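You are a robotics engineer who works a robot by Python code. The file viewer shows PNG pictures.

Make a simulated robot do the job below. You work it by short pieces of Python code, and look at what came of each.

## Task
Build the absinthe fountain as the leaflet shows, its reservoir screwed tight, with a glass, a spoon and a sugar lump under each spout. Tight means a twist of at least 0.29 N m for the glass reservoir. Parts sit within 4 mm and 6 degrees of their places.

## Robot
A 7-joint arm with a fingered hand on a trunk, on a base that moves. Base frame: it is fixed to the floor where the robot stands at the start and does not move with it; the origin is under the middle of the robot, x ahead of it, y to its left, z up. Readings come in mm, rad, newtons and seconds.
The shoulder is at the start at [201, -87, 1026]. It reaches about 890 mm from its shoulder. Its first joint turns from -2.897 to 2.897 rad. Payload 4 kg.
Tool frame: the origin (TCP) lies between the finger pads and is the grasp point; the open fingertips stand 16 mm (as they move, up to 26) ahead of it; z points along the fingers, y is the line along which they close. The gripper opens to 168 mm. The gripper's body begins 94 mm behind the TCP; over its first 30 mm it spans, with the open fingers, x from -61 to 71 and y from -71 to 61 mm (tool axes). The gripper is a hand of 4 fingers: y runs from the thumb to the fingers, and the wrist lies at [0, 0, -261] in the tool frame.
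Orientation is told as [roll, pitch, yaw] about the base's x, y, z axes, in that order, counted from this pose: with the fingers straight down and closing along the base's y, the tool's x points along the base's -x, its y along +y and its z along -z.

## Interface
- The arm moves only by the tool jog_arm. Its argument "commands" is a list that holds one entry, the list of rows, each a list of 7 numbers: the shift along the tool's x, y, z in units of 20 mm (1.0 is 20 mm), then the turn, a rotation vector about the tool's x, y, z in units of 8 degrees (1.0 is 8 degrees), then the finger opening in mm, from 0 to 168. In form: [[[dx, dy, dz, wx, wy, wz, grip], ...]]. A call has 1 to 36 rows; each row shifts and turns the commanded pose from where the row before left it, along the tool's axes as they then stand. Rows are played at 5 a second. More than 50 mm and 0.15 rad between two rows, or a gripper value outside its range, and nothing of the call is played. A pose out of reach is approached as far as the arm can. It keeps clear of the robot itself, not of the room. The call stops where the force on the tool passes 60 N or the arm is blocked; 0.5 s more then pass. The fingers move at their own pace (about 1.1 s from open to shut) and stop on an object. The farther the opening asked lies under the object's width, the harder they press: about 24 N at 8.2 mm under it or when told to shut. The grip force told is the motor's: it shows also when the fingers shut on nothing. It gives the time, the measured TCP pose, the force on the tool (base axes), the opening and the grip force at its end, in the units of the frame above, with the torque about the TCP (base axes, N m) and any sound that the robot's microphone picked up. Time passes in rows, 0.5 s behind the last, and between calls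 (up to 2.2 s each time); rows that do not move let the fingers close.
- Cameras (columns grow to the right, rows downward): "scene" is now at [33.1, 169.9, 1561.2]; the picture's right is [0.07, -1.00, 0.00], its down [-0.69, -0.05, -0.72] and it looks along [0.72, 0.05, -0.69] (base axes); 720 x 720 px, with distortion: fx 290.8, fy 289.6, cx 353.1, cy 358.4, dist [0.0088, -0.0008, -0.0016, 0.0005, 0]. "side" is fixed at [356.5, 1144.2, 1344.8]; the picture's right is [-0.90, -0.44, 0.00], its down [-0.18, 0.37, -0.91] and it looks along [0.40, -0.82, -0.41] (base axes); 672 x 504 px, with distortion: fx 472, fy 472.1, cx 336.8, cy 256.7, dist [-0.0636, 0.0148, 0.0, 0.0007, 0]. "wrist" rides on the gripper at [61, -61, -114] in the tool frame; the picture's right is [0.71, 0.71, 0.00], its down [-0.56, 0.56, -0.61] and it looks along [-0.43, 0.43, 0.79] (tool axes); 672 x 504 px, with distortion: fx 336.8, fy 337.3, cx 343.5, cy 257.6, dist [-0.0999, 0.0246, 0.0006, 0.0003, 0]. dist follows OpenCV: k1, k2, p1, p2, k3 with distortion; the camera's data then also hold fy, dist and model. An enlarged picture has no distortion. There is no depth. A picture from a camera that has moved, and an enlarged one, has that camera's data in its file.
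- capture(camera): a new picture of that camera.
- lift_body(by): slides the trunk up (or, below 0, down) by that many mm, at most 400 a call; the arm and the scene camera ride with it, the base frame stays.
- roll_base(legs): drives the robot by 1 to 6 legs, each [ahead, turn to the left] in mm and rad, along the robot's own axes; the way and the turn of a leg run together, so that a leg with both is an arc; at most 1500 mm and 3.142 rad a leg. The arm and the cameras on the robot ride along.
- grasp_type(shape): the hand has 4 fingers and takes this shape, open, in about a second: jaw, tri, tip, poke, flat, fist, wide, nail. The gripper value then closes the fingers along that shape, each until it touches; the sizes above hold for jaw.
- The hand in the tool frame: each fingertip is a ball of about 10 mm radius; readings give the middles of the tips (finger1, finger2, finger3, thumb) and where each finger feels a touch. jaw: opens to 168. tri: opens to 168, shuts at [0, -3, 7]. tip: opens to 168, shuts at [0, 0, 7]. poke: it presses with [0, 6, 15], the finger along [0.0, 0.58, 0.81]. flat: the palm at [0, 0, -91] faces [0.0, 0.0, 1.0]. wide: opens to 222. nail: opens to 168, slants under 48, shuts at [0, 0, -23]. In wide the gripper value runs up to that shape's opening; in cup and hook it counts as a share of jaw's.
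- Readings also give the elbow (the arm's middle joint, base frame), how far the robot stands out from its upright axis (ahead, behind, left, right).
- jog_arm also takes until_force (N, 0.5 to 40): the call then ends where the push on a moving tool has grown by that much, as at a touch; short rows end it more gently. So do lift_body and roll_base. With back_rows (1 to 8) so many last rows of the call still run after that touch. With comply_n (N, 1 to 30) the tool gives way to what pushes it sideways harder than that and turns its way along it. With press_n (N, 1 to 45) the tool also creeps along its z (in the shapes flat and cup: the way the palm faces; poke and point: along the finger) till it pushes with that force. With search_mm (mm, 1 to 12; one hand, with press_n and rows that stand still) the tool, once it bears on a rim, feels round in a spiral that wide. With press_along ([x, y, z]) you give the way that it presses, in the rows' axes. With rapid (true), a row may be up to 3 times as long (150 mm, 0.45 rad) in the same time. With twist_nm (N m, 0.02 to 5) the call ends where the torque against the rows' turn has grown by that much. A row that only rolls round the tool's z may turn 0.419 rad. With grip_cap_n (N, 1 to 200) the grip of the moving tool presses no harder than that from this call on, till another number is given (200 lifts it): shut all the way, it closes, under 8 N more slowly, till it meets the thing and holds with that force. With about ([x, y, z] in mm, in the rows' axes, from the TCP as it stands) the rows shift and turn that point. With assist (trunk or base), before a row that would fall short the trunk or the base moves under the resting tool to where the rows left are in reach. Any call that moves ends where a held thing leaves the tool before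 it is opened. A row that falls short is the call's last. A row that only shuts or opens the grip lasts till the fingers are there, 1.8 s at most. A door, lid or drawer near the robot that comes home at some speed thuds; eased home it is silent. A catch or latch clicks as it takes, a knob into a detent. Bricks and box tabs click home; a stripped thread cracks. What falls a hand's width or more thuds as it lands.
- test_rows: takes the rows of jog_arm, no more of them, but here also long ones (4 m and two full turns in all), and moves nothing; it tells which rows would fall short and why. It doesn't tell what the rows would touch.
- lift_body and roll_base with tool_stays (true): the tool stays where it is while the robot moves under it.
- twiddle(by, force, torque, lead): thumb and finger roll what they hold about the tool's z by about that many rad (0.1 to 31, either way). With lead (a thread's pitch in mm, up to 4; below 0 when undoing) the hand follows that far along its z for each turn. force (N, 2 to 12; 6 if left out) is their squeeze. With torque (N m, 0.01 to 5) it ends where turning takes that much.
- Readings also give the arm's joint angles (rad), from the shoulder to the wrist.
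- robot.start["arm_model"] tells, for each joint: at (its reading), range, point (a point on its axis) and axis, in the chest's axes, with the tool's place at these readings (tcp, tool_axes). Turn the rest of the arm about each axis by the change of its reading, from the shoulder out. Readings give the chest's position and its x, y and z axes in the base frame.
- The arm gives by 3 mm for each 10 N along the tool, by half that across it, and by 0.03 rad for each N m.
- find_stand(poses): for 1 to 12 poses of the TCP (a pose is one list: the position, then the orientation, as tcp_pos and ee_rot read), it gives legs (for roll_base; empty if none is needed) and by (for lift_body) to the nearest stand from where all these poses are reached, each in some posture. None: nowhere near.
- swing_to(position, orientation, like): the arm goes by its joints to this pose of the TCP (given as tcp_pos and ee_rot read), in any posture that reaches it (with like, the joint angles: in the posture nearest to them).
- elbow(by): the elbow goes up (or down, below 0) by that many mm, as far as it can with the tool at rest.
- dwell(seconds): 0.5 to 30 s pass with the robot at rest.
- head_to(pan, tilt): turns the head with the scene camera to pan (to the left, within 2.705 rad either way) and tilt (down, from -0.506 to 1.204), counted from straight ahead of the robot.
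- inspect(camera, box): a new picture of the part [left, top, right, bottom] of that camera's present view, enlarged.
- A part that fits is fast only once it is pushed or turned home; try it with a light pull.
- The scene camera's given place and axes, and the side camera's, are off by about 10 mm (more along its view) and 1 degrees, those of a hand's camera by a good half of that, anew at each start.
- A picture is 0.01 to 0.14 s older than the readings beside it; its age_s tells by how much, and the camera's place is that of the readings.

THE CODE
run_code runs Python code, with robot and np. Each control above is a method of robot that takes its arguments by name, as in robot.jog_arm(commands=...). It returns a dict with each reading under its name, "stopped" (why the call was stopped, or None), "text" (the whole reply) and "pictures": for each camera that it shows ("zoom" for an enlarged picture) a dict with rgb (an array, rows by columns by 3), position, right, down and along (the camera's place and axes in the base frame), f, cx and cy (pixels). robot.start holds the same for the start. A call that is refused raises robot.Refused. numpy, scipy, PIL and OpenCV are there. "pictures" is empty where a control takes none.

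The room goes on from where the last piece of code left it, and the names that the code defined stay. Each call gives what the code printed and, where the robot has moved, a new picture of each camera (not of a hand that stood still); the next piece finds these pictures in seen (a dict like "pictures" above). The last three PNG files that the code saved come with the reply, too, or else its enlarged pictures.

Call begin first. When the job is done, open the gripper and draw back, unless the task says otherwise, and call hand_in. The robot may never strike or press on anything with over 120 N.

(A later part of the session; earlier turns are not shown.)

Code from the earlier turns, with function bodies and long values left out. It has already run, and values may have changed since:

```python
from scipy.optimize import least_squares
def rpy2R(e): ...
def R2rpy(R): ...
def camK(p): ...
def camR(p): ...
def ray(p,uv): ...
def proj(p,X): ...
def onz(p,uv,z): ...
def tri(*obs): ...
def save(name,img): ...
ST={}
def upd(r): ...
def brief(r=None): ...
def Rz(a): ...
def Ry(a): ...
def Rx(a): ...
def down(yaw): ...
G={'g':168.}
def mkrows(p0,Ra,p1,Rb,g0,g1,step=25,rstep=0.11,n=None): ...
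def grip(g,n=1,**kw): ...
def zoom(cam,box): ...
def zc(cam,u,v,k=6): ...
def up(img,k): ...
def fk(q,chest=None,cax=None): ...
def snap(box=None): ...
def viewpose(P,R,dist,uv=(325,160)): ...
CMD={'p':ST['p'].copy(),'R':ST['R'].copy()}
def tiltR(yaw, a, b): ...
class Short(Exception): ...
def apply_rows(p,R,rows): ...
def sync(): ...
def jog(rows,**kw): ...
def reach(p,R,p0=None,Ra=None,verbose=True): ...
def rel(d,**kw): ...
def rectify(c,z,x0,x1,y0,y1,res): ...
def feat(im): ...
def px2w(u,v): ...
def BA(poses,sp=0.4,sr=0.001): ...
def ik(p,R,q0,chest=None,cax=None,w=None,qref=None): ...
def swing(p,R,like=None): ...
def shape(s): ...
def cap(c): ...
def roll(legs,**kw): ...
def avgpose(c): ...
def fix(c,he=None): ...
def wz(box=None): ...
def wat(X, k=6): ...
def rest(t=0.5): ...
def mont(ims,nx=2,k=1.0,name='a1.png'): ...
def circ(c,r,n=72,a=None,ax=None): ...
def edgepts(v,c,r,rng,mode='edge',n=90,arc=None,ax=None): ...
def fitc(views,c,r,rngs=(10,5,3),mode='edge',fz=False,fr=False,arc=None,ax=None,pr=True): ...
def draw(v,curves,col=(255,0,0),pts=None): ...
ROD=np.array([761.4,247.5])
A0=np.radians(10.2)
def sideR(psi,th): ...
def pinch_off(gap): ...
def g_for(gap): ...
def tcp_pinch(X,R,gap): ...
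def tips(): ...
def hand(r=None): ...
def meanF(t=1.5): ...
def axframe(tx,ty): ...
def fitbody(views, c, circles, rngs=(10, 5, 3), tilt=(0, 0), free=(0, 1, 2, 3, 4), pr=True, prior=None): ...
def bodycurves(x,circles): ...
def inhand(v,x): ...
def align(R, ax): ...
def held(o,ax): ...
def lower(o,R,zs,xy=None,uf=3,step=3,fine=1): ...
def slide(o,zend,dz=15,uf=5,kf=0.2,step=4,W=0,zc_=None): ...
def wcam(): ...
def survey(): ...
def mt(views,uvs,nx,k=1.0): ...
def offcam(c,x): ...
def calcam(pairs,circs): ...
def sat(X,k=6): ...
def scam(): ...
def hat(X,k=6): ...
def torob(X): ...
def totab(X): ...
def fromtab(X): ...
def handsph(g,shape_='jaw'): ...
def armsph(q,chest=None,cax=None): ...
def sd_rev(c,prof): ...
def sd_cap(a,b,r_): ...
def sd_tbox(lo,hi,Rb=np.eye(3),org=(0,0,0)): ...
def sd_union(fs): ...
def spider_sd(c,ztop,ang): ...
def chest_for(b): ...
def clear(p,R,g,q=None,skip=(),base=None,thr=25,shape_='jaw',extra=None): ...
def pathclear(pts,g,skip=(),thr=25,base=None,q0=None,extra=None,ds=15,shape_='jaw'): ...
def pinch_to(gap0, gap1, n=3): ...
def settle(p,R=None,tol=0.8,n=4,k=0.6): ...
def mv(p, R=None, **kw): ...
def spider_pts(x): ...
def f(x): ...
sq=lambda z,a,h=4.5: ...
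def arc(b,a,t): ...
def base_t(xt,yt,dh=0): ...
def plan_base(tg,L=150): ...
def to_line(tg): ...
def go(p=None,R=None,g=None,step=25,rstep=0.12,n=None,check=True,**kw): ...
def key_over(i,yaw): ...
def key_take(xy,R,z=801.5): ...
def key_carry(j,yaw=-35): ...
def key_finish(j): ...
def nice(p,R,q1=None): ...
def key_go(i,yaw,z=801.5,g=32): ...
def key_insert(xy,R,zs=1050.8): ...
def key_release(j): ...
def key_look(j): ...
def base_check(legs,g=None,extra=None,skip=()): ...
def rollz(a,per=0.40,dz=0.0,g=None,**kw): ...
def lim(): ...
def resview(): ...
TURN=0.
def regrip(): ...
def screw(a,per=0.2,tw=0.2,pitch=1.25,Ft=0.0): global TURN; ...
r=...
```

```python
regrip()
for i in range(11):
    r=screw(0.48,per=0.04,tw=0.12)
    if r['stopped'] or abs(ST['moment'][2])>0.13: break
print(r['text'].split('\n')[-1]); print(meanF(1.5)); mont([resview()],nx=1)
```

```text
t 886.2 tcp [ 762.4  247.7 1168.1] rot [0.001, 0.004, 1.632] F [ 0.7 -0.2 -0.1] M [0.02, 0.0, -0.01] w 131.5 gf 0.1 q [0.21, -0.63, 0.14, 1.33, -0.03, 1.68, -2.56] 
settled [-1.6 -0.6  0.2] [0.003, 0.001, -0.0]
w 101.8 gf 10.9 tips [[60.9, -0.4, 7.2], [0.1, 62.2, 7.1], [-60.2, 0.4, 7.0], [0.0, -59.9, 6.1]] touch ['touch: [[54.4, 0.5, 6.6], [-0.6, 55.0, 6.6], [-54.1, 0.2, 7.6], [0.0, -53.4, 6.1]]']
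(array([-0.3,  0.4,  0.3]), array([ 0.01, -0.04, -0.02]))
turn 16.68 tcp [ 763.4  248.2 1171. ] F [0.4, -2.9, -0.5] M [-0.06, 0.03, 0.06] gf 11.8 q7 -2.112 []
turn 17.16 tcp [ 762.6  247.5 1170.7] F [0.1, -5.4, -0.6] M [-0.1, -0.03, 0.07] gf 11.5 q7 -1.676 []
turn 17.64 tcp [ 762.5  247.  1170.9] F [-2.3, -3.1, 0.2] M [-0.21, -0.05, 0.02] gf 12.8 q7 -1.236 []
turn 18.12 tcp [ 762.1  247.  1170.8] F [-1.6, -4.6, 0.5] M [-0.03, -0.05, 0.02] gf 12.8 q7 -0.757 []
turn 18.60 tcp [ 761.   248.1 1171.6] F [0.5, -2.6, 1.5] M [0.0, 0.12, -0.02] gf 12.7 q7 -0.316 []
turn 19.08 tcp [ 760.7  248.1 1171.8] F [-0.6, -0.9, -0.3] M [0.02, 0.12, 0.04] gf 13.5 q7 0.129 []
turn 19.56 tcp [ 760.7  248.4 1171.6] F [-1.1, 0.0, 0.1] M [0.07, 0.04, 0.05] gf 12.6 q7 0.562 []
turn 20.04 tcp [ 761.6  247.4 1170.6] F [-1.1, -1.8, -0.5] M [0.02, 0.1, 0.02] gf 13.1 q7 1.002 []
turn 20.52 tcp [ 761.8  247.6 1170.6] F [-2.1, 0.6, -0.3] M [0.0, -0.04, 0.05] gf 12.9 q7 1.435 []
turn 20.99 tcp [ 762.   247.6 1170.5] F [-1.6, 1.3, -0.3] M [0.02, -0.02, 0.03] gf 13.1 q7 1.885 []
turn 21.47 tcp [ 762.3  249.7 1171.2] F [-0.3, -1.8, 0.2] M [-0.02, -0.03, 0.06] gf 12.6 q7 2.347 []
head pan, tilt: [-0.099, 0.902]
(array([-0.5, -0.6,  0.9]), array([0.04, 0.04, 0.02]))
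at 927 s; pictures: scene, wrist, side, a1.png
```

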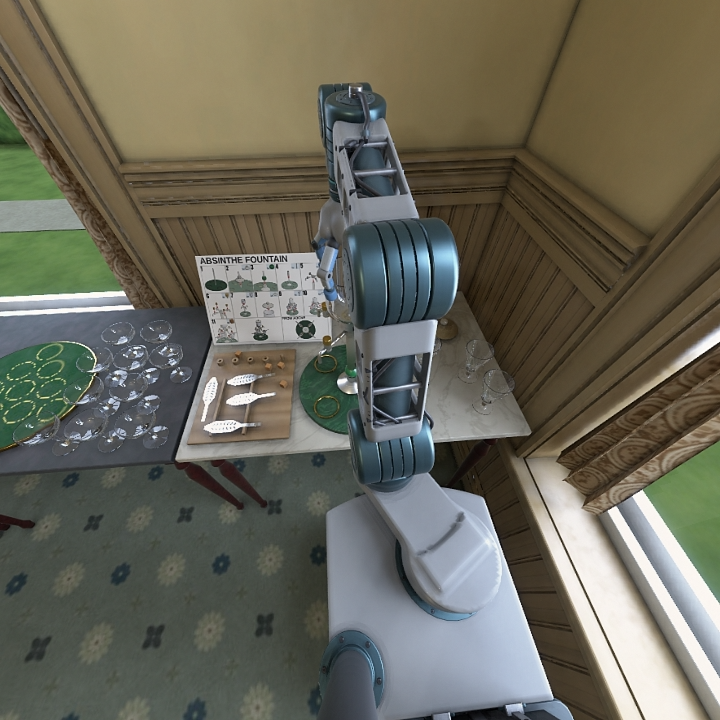

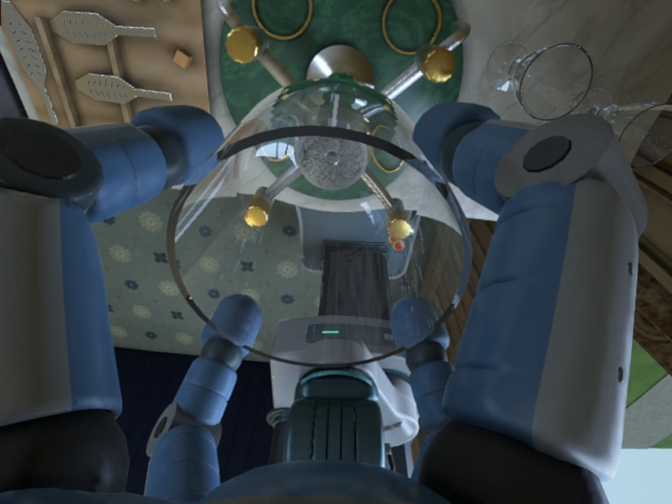

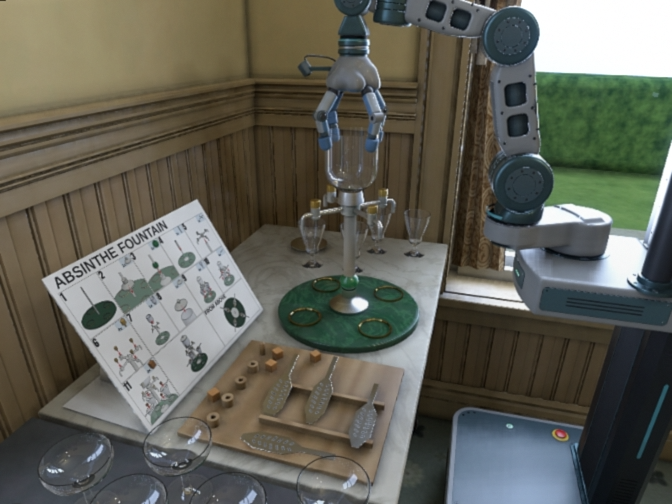

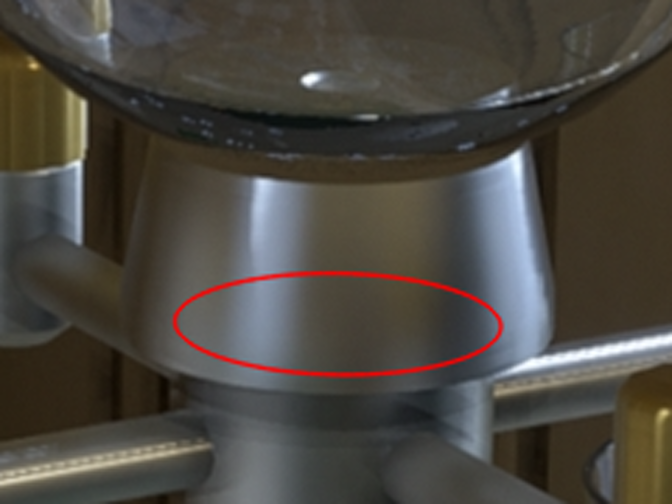

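```python
def regrip(z=1161):
    grip(130,2); p=np.array([761.6,247.7,z])
    a=ST['joint angles'][6]+2.55; rollz(-a*1.07,per=0.35); brief()
    settle(p,down(ST['ee_rot'][2]),tol=1.0,n=5)
    grip(112,2); grip(97,3); hand(); print(meanF(1))
regrip()
for i in range(11):
    r=screw(0.48,per=0.04,tw=0.12)
    if r['stopped'] or abs(ST['moment'][2])>0.13: break
print(r['text'].split('\n')[-1]); print(meanF(1.5)); mont([resview()],nx=1)
```

```text
t 932.3 tcp [ 761.1  247.6 1171.9] rot [0.0, 0.003, 1.606] F [0.1 0.2 0.1] M [0.01, -0.01, 0.0] w 130.5 gf 0.2 q [0.2, -0.63, 0.13, 1.32, -0.01, 1.69, -2.56] 
settled [1.  0.3 0.3] [-0.006, -0.002, 0.007]
w 101.1 gf 15.4 tips [[59.8, 0.3, 7.0], [-0.4, 60.6, 6.8], [-61.4, -0.8, 6.7], [-0.2, -59.8, 5.7]] touch ['touch: [[54.0, 0.3, 6.6], [0.2, 53.7, 6.7], [-54.7, 0.2, 7.4], [0.3, -55.2, 5.9]]']
(array([ 0.1,  1.1, -0.8]), array([ 0.  ,  0.04, -0.03]))
turn 21.95 tcp [ 760.3  247.7 1160.7] F [0.5, -0.5, -2.9] M [-0.02, -0.02, 0.03] gf 15.9 q7 -2.155 []
turn 22.42 tcp [ 760.4  247.7 1160.7] F [-1.5, 0.9, -3.7] M [0.02, 0.04, -0.02] gf 14.9 q7 -1.698 []
turn 22.91 tcp [ 760.3  247.9 1160.3] F [-1.8, 3.5, -0.7] M [0.0, -0.08, 0.07] gf 14.5 q7 -1.246 []
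turn 23.39 tcp [ 760.4  248.  1160. ] F [-0.6, 3.9, 1.0] M [-0.11, 0.03, 0.06] gf 15.1 q7 -0.777 []
turn 23.87 tcp [ 760.5  248.1 1160. ] F [-1.0, 2.7, -0.2] M [-0.05, -0.03, 0.02] gf 14.4 q7 -0.337 []
turn 24.35 tcp [ 760.6  248.2 1160. ] F [-1.5, 1.7, 0.0] M [0.02, 0.03, 0.06] gf 15.0 q7 0.112 []
turn 24.83 tcp [ 760.8  248.2 1159.9] F [-0.5, 3.5, 0.6] M [-0.02, 0.01, 0.06] gf 14.4 q7 0.553 []
turn 25.30 tcp [ 760.9  248.1 1159.8] F [-1.7, 4.9, 0.0] M [-0.09, 0.02, 0.06] gf 15.3 q7 0.993 []
turn 25.78 tcp [ 760.7  248.1 1159.5] F [4.0, 3.0, 0.3] M [-0.26, 0.04, 0.02] gf 15.0 q7 1.422 []
turn 26.27 tcp [ 761.9  247.9 1160.7] F [1.1, 0.3, -1.8] M [-0.07, -0.05, 0.04] gf 15.2 q7 1.887 []
turn 26.75 tcp [ 762.1  247.9 1160.8] F [-2.6, -1.1, -3.3] M [0.05, -0.05, 0.08] gf 15.5 q7 2.356 []
head pan, tilt: [-0.099, 0.902]
(array([-2. , -1.6, -2.4]), array([-0.03, -0.03,  0.06]))
at 974 s; pictures: scene, wrist, side, a1.png
```

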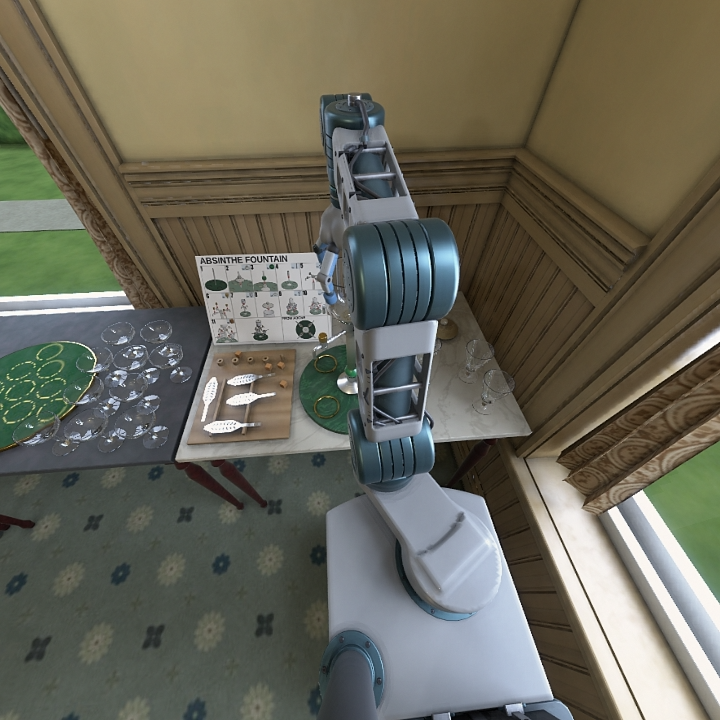

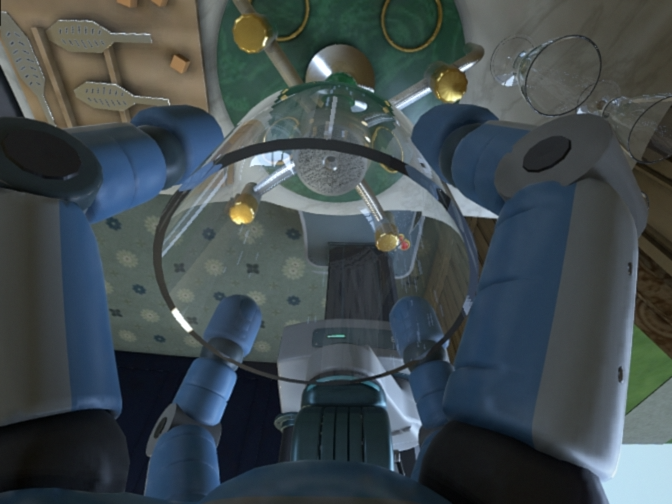

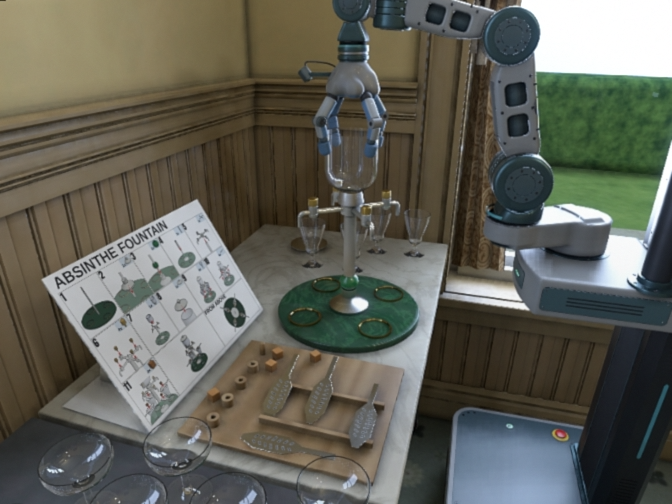

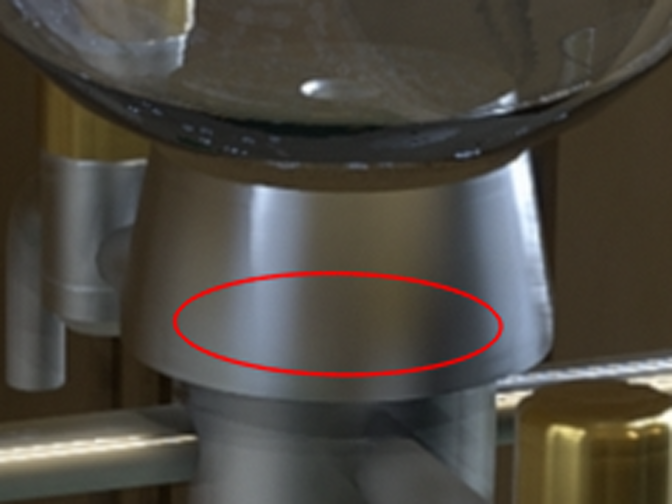

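```python
def spider_curves(ang,c=None):
    c=ROD if c is None else c; out=[]
    for k in range(4):
        a=A0-np.pi/4+ang+k*np.pi/2; X=np.array([c[0]+85*np.cos(a),c[1]+85*np.sin(a),0]); out.append(circ(X+[0,0,1052.5],9.6))
    return out
s=sat([*ROD,1030],5.5); w=wz([180,0,500,270])
mont([s,w],k=1.3)
```

```text
at 974 s; pictures: a1.png
```

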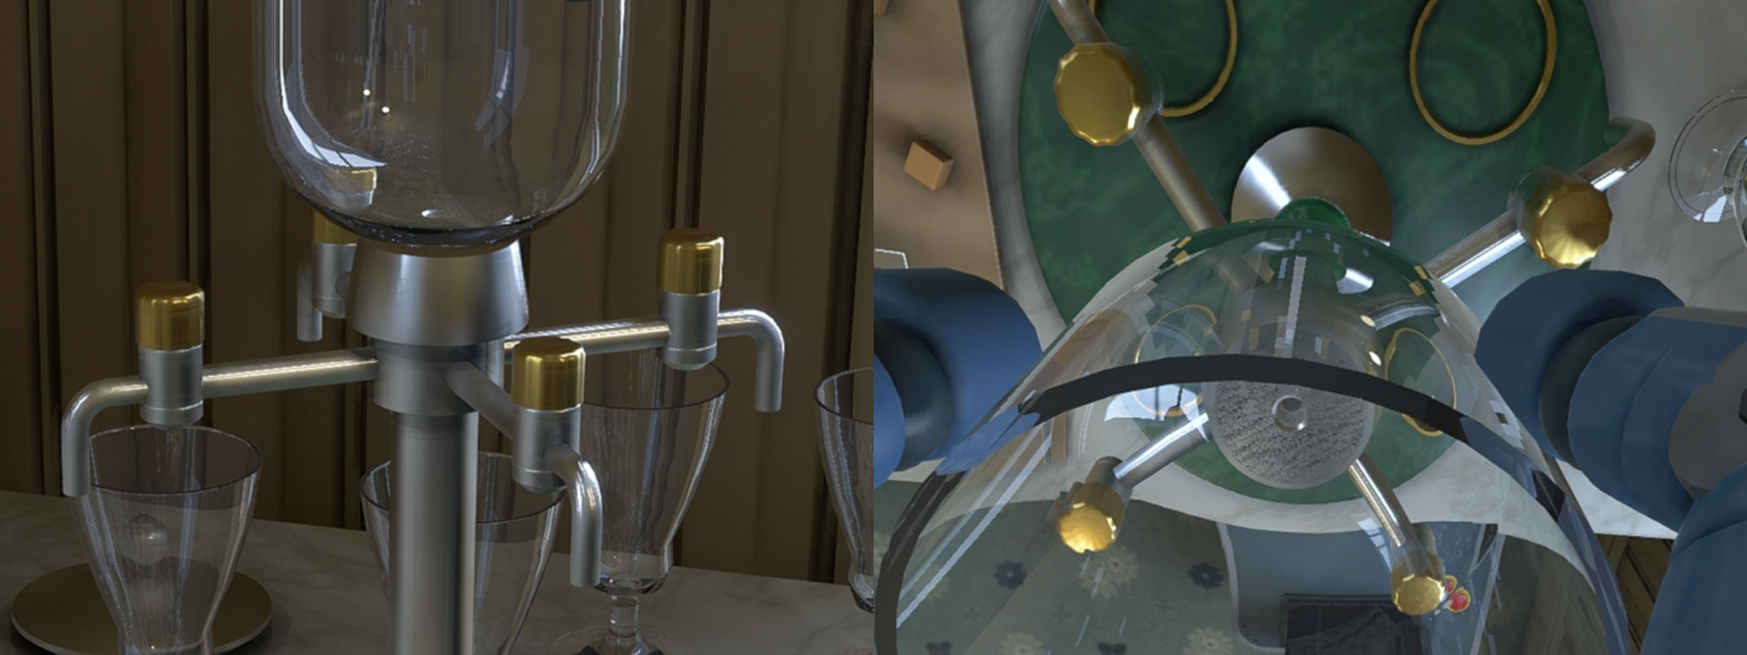

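```python
def angof(c,uv,z=1053.5):
    X=onz(c,uv,z); d=X[:2]-ROD; return round(float(np.hypot(*d)),1), round(float((np.degrees(np.arctan2(d[1],d[0])-A0)%90)-45),1)
for uv in [(1099,97),(1570,228),(1086,526),(1420,596)]: print(angof(w,(uv[0]/1.3-672,uv[1]/1.3)))
def side_ang(s,obs):
    # obs: (arm index, u) of socket or spout centres in the side picture
    out=[]
    for k,Rr,z,u in obs:
        f=lambda a:[proj(s,[ROD[0]+Rr*np.cos(A0-np.pi/4+k*np.pi/2+a[0]),ROD[1]+Rr*np.sin(A0-np.pi/4+k*np.pi/2+a[0]),z])[0]-u]
        out.append(round(float(np.degrees(least_squares(f,[0.]).x[0])),1))
    return out
print(side_ang(s,[(2,85,1045,549/1.3),(2,115,1000,585/1.3),(0,115,1000,311/1.3)]))
```

```text
(83.7, -9.5)
(84.2, -8.7)
(80.4, -8.4)
(81.8, -9.2)
[-8.6, -8.8, -9.0]
at 974 s; pictures: none, as the robot has not moved
```

```python
def spider_angle():
    s=sat([*ROD,1020],6); g=s['rgb'].astype(float)
    gold=(g[...,0]-g[...,2]>25)&(g[...,0]>50)
    # front-left key: gold columns in its band
    u0=proj(s,[ROD[0]+85*np.cos(A0+3*np.pi/4),ROD[1]+85*np.sin(A0+3*np.pi/4),1045])
    band=gold[int(u0[1]-6):int(u0[1]+16),int(u0[0]-75):int(u0[0]+60)].mean(0)>0.3
    idx=np.where(band)[0]; u=(idx.min()+idx.max())/2+int(u0[0]-75)
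    return side_ang(s,[(2,85,1045,u)])[0],idx.max()-idx.min()
print(spider_angle())
LOG=[]
def tstep(a=0.08,tw=0.15):
    r=screw(a,per=0.02,tw=tw); F,M=meanF(1.2); sa=spider_angle(); LOG.append((TURN,M[2],sa[0])); print('   mean',F,M,sa); return M[2],r
for i in range(5):
    m,r=tstep()
    if m>0.25 or r['stopped']: break
```

```text
(-9.5, np.int64(63))
turn 26.82 tcp [ 762.1  247.8 1160.7] F [-2.2, 0.0, 0.6] M [0.02, 0.01, 0.09] gf 15.1 q7 2.421 []
   mean [-1.6 -1.  -0.4] [-0.02 -0.01  0.07] (-9.6, np.int64(64))
turn 26.90 tcp [ 761.9  247.7 1160.5] F [2.4, 1.6, -0.2] M [0.05, -0.01, 0.12] gf 14.9 q7 2.496 []
   mean [2.1 1.6 0.1] [ 0.03 -0.02  0.09] (-9.2, np.int64(59))
turn 26.99 tcp [ 761.9  247.7 1160.5] F [3.7, 0.0, -0.5] M [0.0, 0.05, 0.12] gf 14.8 q7 2.574 []
   mean [ 2.6 -0.5  0.2] [-0.02  0.    0.11] (-9.5, np.int64(59))
turn 27.06 tcp [ 761.9  247.6 1160.5] F [2.8, 2.3, 0.4] M [0.03, 0.01, 0.16] gf 15.0 q7 2.646 []
   mean [2.9 2.7 0.6] [0.02 0.03 0.18] (-9.7, np.int64(59))
turn 27.14 tcp [ 762.   247.6 1160.5] F [-0.8, 1.8, 0.7] M [-0.01, 0.03, 0.15] gf 14.5 q7 2.716 []
   mean [-0.9  2.8  0.2] [ 0.05 -0.01  0.17] (-10.1, np.int64(60))
at 988 s; pictures: scene, wrist, side, 1097_zoom.png, 1100_zoom.png, 1103_zoom.png
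```

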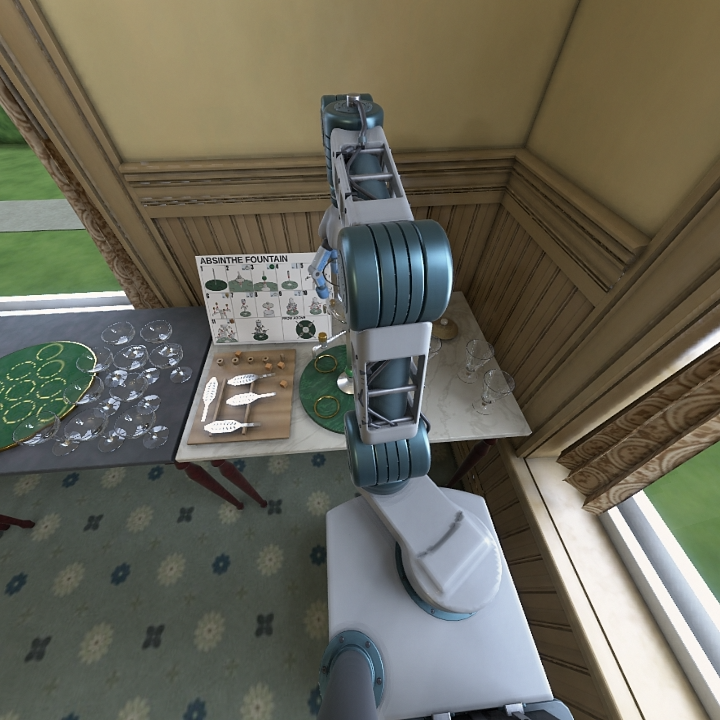

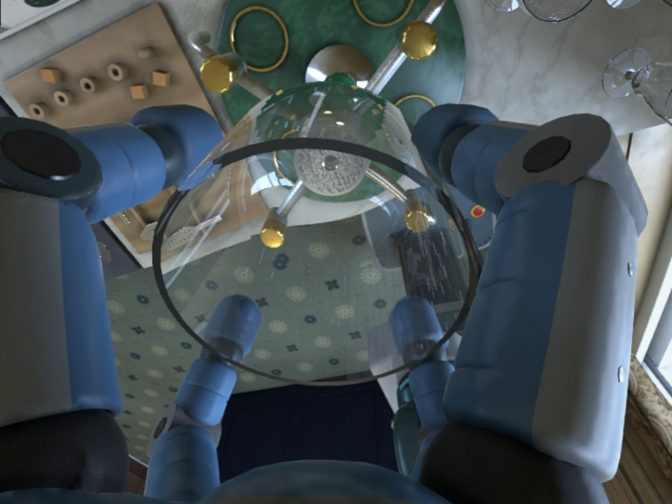

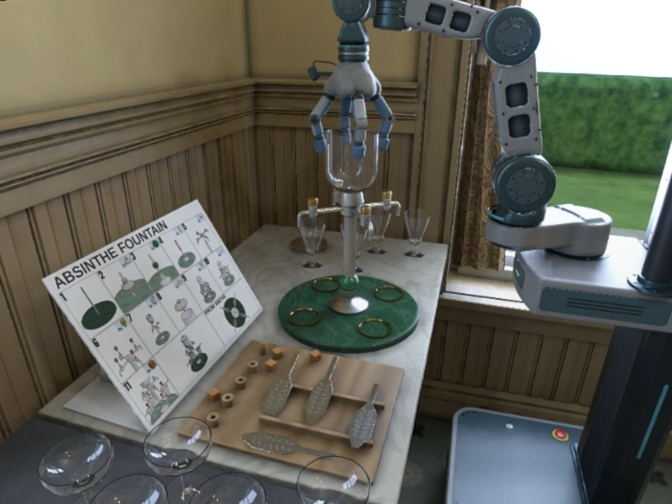

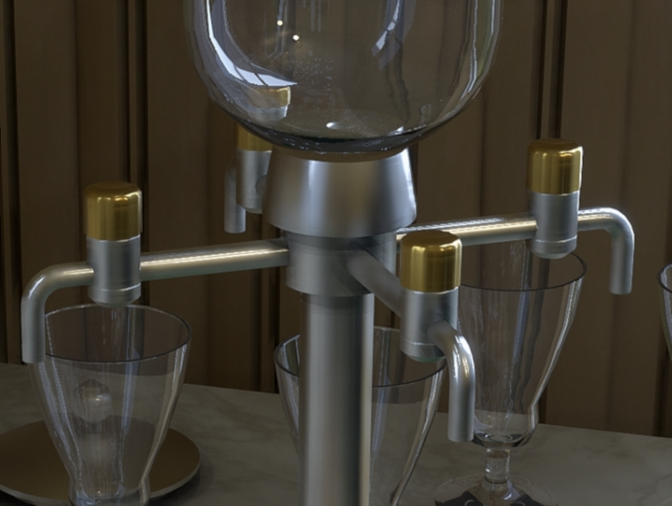

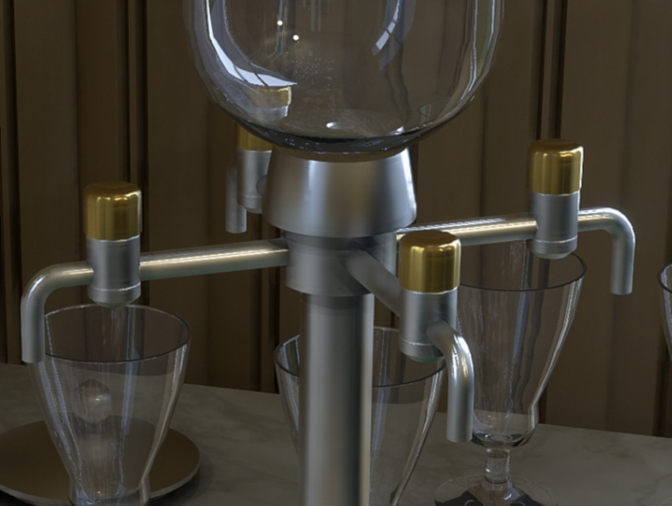

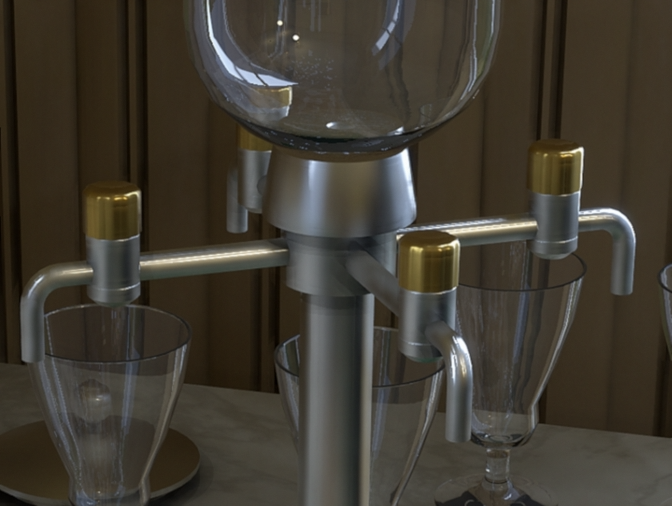

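```python
import inspect as _i
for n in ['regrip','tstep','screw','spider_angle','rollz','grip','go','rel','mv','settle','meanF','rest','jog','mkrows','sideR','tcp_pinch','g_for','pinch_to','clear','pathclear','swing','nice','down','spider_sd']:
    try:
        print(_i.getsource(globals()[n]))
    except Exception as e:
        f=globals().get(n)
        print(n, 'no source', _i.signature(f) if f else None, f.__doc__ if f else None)
print(brief() if 'brief' in globals() else '')
```

```text
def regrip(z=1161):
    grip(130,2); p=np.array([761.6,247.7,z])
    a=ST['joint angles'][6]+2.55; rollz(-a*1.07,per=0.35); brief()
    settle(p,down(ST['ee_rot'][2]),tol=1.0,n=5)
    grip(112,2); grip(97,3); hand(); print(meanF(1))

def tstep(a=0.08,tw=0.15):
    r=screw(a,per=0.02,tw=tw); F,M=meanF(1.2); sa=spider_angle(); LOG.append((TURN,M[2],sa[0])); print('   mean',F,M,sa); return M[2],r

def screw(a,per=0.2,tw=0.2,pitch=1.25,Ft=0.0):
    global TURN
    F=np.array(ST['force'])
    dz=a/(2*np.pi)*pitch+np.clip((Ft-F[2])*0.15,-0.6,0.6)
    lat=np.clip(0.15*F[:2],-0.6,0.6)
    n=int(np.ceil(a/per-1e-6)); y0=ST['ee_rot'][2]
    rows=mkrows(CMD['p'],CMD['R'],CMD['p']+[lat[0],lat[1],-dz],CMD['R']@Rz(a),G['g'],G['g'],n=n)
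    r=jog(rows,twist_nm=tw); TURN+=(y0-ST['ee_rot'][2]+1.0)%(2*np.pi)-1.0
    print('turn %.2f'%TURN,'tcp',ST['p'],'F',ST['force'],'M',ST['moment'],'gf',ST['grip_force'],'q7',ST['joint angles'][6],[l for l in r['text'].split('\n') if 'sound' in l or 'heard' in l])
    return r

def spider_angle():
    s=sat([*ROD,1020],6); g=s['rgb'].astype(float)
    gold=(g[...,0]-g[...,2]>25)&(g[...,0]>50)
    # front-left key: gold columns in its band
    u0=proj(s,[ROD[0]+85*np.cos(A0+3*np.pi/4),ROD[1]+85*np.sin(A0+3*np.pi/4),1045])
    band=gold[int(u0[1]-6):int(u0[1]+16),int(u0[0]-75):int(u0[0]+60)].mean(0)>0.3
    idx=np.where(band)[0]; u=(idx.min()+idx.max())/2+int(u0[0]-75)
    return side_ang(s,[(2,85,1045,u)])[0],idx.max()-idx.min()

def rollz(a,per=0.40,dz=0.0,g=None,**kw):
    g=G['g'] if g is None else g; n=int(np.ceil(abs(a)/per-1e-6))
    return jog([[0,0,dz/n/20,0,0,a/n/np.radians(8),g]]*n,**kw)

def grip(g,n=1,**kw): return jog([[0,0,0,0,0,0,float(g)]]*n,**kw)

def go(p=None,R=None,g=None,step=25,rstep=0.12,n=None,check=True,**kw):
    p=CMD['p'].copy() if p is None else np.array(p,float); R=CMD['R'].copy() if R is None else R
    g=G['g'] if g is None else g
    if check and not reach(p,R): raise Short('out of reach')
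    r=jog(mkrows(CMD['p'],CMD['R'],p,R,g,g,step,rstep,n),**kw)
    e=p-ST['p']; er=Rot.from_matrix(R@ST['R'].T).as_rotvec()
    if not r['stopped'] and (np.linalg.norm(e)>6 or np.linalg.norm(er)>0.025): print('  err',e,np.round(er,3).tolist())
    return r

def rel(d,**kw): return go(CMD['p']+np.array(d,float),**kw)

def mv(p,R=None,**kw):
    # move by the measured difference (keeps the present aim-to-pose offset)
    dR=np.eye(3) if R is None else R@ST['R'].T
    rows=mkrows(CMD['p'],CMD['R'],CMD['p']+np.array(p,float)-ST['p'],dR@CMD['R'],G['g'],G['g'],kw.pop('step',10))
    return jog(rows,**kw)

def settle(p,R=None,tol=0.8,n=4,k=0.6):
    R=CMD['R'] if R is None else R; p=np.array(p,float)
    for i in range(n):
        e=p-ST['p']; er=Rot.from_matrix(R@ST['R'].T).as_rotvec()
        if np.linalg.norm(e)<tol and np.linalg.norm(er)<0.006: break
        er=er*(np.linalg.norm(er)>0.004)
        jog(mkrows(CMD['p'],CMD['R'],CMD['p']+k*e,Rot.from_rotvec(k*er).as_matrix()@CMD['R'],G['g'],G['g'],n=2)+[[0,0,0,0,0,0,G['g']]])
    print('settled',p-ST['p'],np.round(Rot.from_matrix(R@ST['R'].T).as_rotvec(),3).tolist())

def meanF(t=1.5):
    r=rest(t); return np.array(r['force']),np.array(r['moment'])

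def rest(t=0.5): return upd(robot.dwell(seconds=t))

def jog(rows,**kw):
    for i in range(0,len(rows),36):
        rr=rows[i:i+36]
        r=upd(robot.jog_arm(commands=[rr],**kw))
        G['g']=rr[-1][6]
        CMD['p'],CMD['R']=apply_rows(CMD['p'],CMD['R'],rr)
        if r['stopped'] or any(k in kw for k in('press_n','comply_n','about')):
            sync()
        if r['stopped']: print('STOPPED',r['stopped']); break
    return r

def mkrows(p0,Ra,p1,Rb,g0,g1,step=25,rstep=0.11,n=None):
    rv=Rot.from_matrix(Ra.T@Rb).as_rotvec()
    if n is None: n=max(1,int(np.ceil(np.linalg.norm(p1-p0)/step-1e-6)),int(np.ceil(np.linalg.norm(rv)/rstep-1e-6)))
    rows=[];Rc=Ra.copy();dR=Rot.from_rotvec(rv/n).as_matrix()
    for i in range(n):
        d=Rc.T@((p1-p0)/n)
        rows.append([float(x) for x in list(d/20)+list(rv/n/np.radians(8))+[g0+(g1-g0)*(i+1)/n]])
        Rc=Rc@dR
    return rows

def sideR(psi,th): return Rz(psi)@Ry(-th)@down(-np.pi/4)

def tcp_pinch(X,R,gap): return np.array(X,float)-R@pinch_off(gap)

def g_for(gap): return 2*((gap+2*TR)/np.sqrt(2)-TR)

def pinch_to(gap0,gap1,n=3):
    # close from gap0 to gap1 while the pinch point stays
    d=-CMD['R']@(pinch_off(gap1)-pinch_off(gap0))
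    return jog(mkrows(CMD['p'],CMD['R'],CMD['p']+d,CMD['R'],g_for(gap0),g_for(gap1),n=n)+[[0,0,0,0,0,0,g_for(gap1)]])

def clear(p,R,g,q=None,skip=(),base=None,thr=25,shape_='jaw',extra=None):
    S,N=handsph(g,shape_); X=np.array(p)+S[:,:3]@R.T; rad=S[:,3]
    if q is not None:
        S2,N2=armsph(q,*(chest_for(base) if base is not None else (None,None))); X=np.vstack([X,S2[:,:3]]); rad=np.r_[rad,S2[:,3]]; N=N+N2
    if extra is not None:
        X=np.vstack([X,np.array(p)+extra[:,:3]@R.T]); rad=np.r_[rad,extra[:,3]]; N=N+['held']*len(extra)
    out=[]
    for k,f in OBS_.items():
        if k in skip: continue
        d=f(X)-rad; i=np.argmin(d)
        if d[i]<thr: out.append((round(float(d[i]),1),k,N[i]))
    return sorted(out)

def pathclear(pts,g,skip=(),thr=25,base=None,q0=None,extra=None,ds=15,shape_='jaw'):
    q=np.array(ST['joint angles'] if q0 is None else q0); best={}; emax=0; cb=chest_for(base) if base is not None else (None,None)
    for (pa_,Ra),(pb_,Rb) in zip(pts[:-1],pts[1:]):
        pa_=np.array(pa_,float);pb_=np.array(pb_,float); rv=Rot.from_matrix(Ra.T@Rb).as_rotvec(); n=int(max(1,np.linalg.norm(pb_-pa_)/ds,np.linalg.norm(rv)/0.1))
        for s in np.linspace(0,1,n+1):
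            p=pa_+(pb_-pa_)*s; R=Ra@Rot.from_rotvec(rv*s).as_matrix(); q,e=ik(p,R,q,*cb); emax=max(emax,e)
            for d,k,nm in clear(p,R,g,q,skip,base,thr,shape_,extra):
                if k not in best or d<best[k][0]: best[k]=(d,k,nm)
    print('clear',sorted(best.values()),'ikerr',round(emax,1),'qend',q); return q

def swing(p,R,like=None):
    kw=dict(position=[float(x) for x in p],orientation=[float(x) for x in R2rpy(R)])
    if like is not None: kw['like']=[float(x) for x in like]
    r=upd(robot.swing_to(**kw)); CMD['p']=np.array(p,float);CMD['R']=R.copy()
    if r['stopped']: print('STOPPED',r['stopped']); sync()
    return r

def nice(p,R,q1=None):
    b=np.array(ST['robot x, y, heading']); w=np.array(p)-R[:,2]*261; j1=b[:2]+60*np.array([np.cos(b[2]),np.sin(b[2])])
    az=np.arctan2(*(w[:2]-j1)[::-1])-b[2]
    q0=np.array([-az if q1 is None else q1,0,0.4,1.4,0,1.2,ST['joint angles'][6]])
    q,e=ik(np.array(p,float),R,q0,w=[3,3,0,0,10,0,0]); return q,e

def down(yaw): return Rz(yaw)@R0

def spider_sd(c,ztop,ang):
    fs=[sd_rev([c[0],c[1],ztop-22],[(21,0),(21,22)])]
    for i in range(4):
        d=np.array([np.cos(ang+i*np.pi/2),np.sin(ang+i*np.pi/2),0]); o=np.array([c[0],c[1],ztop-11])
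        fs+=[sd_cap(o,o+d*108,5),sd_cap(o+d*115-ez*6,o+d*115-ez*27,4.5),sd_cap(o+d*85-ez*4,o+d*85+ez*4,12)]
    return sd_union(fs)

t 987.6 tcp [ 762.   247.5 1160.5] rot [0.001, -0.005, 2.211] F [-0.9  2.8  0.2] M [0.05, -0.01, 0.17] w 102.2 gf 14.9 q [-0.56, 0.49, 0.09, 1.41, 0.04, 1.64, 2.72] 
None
at 988 s; pictures: none, as the robot has not moved
```

```python
regrip()
print(spider_angle())
for i in range(3):
    m,r=tstep(0.08)
```

```text
t 993.6 tcp [ 763.5  246.8 1160.5] rot [0.004, -0.002, 1.569] F [-0.1  0.3  0.2] M [0.0, -0.01, -0.01] w 131.0 gf 0.1 q [0.2, -0.64, 0.13, 1.37, 0.07, 1.64, -2.59] 
settled [ 0.1 -1.7  0.4] [0.002, -0.001, -0.001]
w 102.4 gf 15.5 tips [[63.7, 0.2, 7.5], [0.6, 61.1, 7.5], [-58.5, -0.3, 6.5], [0.8, -61.4, 6.2]] touch ['touch: [[55.9, 0.7, 6.5], [-1.3, 54.9, 7.4], [-53.1, -1.4, 6.9], [1.0, -53.6, 5.5]]']
(array([ 0.1, -0.5,  0.6]), array([0.01, 0.03, 0.05]))
(-9.8, np.int64(60))
turn 27.22 tcp [ 761.8  249.1 1160.1] F [0.6, 2.2, 0.7] M [0.02, 0.05, 0.21] gf 15.5 q7 -2.478 []
   mean [0.3 2.6 0.8] [ 0.   -0.01  0.19] (-10.6, np.int64(58))
turn 27.30 tcp [ 762.   249.2 1160.3] F [-0.6, -0.3, 0.1] M [0.02, -0.07, 0.2] gf 16.4 q7 -2.389 []
   mean [-1.8 -0.6 -0.8] [ 0.   -0.04  0.2 ] (-10.8, np.int64(58))
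turn 27.38 tcp [ 762.4  249.4 1159.8] F [-0.6, 0.0, -0.9] M [-0.02, -0.02, 0.24] gf 16.6 q7 -2.313 []
   mean [ 0.3 -0.1 -0.7] [-0.02  0.    0.25] (-10.9, np.int64(59))
at 1009 s; pictures: scene, wrist, side, 1118_zoom.png, 1121_zoom.png, 1124_zoom.png
```

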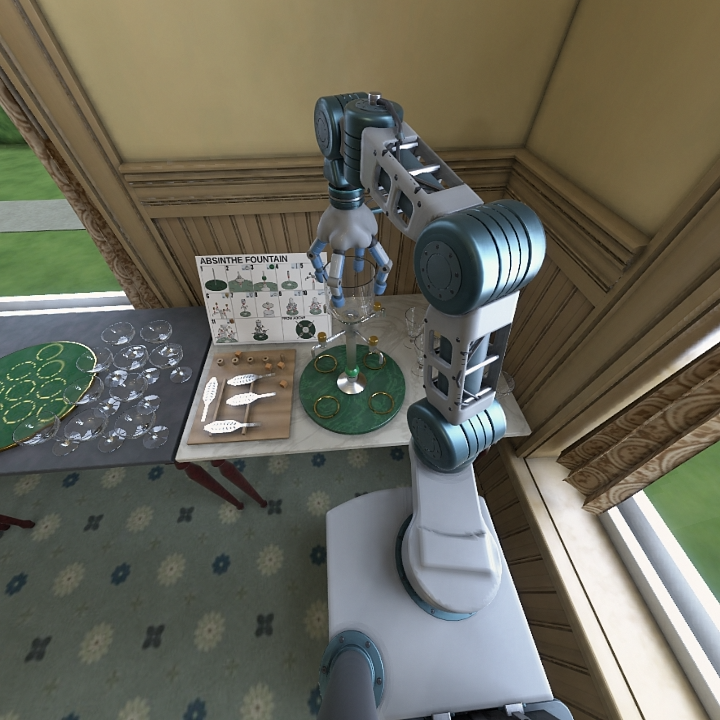

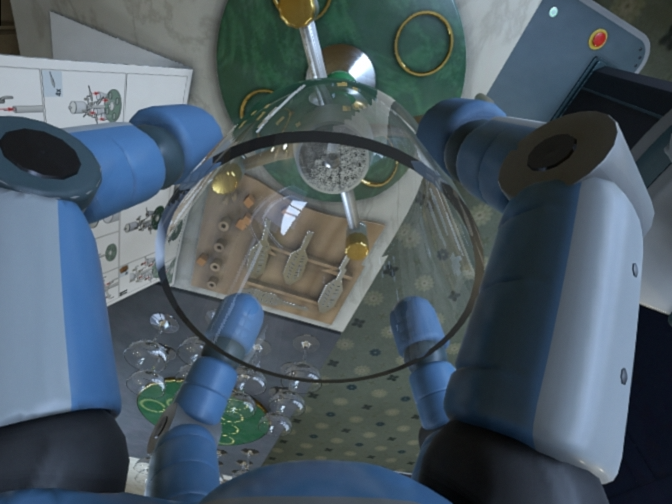

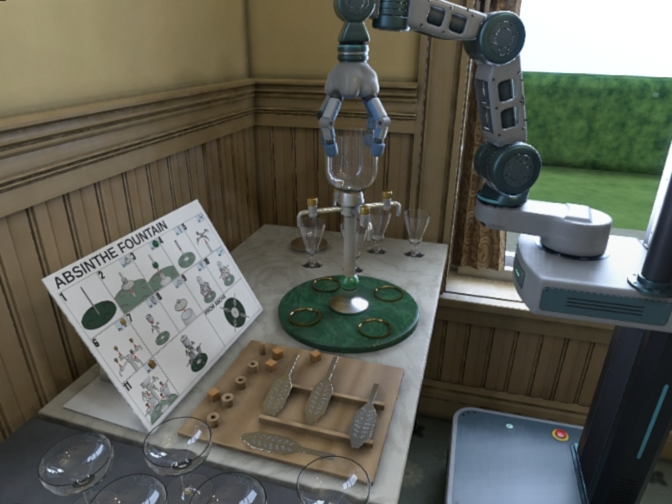

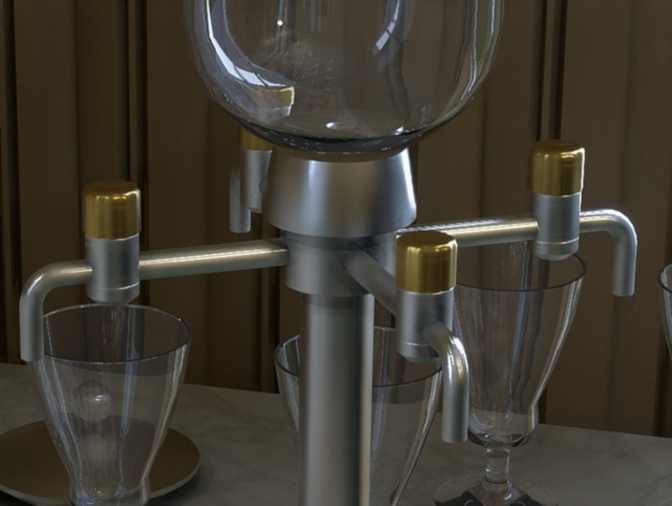

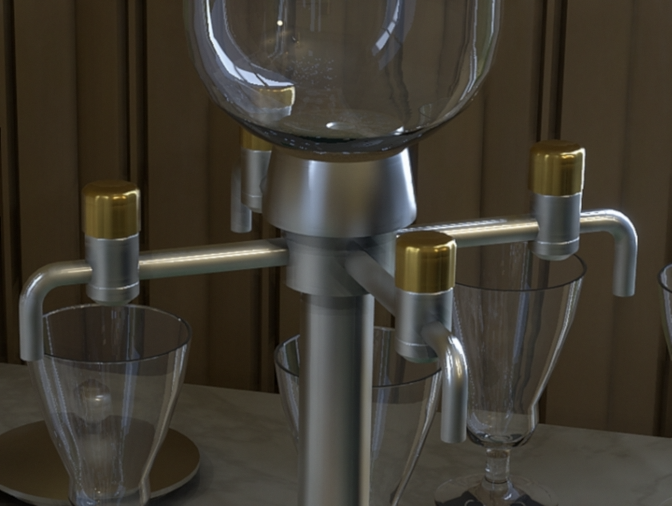

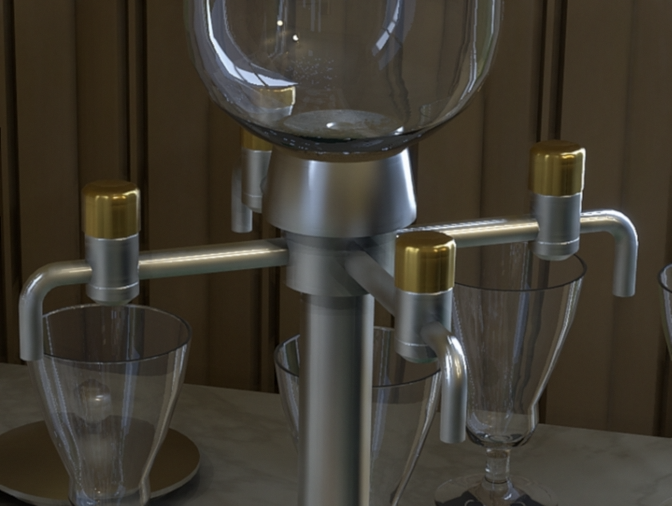

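```python
for i in range(9):
    m,r=tstep(0.08)
    if m>0.40 or r['stopped'] or 'crack' in r['text']: break
print(r['text'])
```

```text
turn 27.46 tcp [ 762.5  249.5 1159.8] F [1.4, -2.4, 0.2] M [-0.03, 0.0, 0.27] gf 16.5 q7 -2.227 []
   mean [ 2.6 -2.4  0.1] [-0.03 -0.04  0.27] (-11.2, np.int64(59))
turn 27.54 tcp [ 762.5  249.3 1159.8] F [3.4, -0.8, 0.1] M [-0.05, 0.02, 0.28] gf 16.9 q7 -2.157 []
   mean [ 2.1 -0.6 -0.1] [-0.04  0.05  0.27] (-11.5, np.int64(58))
turn 27.62 tcp [ 762.7  249.2 1159.9] F [0.4, -1.5, -0.5] M [0.0, 0.01, 0.31] gf 16.3 q7 -2.079 []
   mean [-0.7 -1.9  0.1] [-0.01  0.    0.26] (-11.7, np.int64(58))
turn 27.70 tcp [ 762.7  249.1 1159.8] F [2.8, -0.6, -0.3] M [-0.03, 0.01, 0.36] gf 16.2 q7 -2.005 []
   mean [ 2.6 -1.1 -0.4] [-0.01  0.05  0.31] (-11.7, np.int64(58))
turn 27.77 tcp [ 762.8  248.9 1159.8] F [2.7, 0.5, 0.1] M [-0.01, 0.01, 0.41] gf 16.5 q7 -1.936 []
   mean [ 2.2  2.5 -0.3] [0.01 0.03 0.36] (-11.9, np.int64(57))
turn 27.86 tcp [ 762.9  248.9 1159.9] F [2.2, -0.9, -3.5] M [-0.02, -0.04, 0.4] gf 16.5 q7 -1.857 []
   mean [ 2.1 -0.9 -4. ] [-0.01 -0.03  0.42] (-11.9, np.int64(57))
time_s: 1023.8
tcp_pos: [762.9, 248.9, 1159.9]
ee_rot: [0.002, 0.001, 0.859]
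force: [2.2, -0.9, -3.5]
moment: [-0.02, -0.04, 0.4]
grip_width: 102.6
grip_force: 16.5
shape: jaw
fingertips: [[62.6, 0.2, 6.3], [0.6, 61.1, 7.5], [-60.7, -0.5, 6.0], [-0.8, -60.8, 5.4]]
touch: [[56.3, 0.7, 5.9], [-0.9, 54.7, 7.4], [-52.9, -1.2, 5.7], [0.7, -54.1, 6.7]]
joint angles: [0.108, -0.503, 0.098, 1.405, 0.009, 1.642, -1.857]
elbow: [527.6, 95.4, 1366.0]
joints allow a turn about the tool's z of: [5.236, -1.222]
trunk travel left (down, up): [-592.0, -2.0]
robot x, y, heading: [251.4, 31.5, 0.185]
stands out: [623.0, 258.0, 267.0, 267.0]
chest position: [250.7, 35.9, 1108.4]
chest axes: [[0.9825, 0.1862, -0.0006], [-0.1862, 0.9825, -0.0001], [0.0006, 0.0002, 1.0]]
head pan, tilt: [-0.099, 0.902]
at 1025 s; pictures: scene, wrist, side, 1137_zoom.png, 1140_zoom.png, 1143_zoom.png
```

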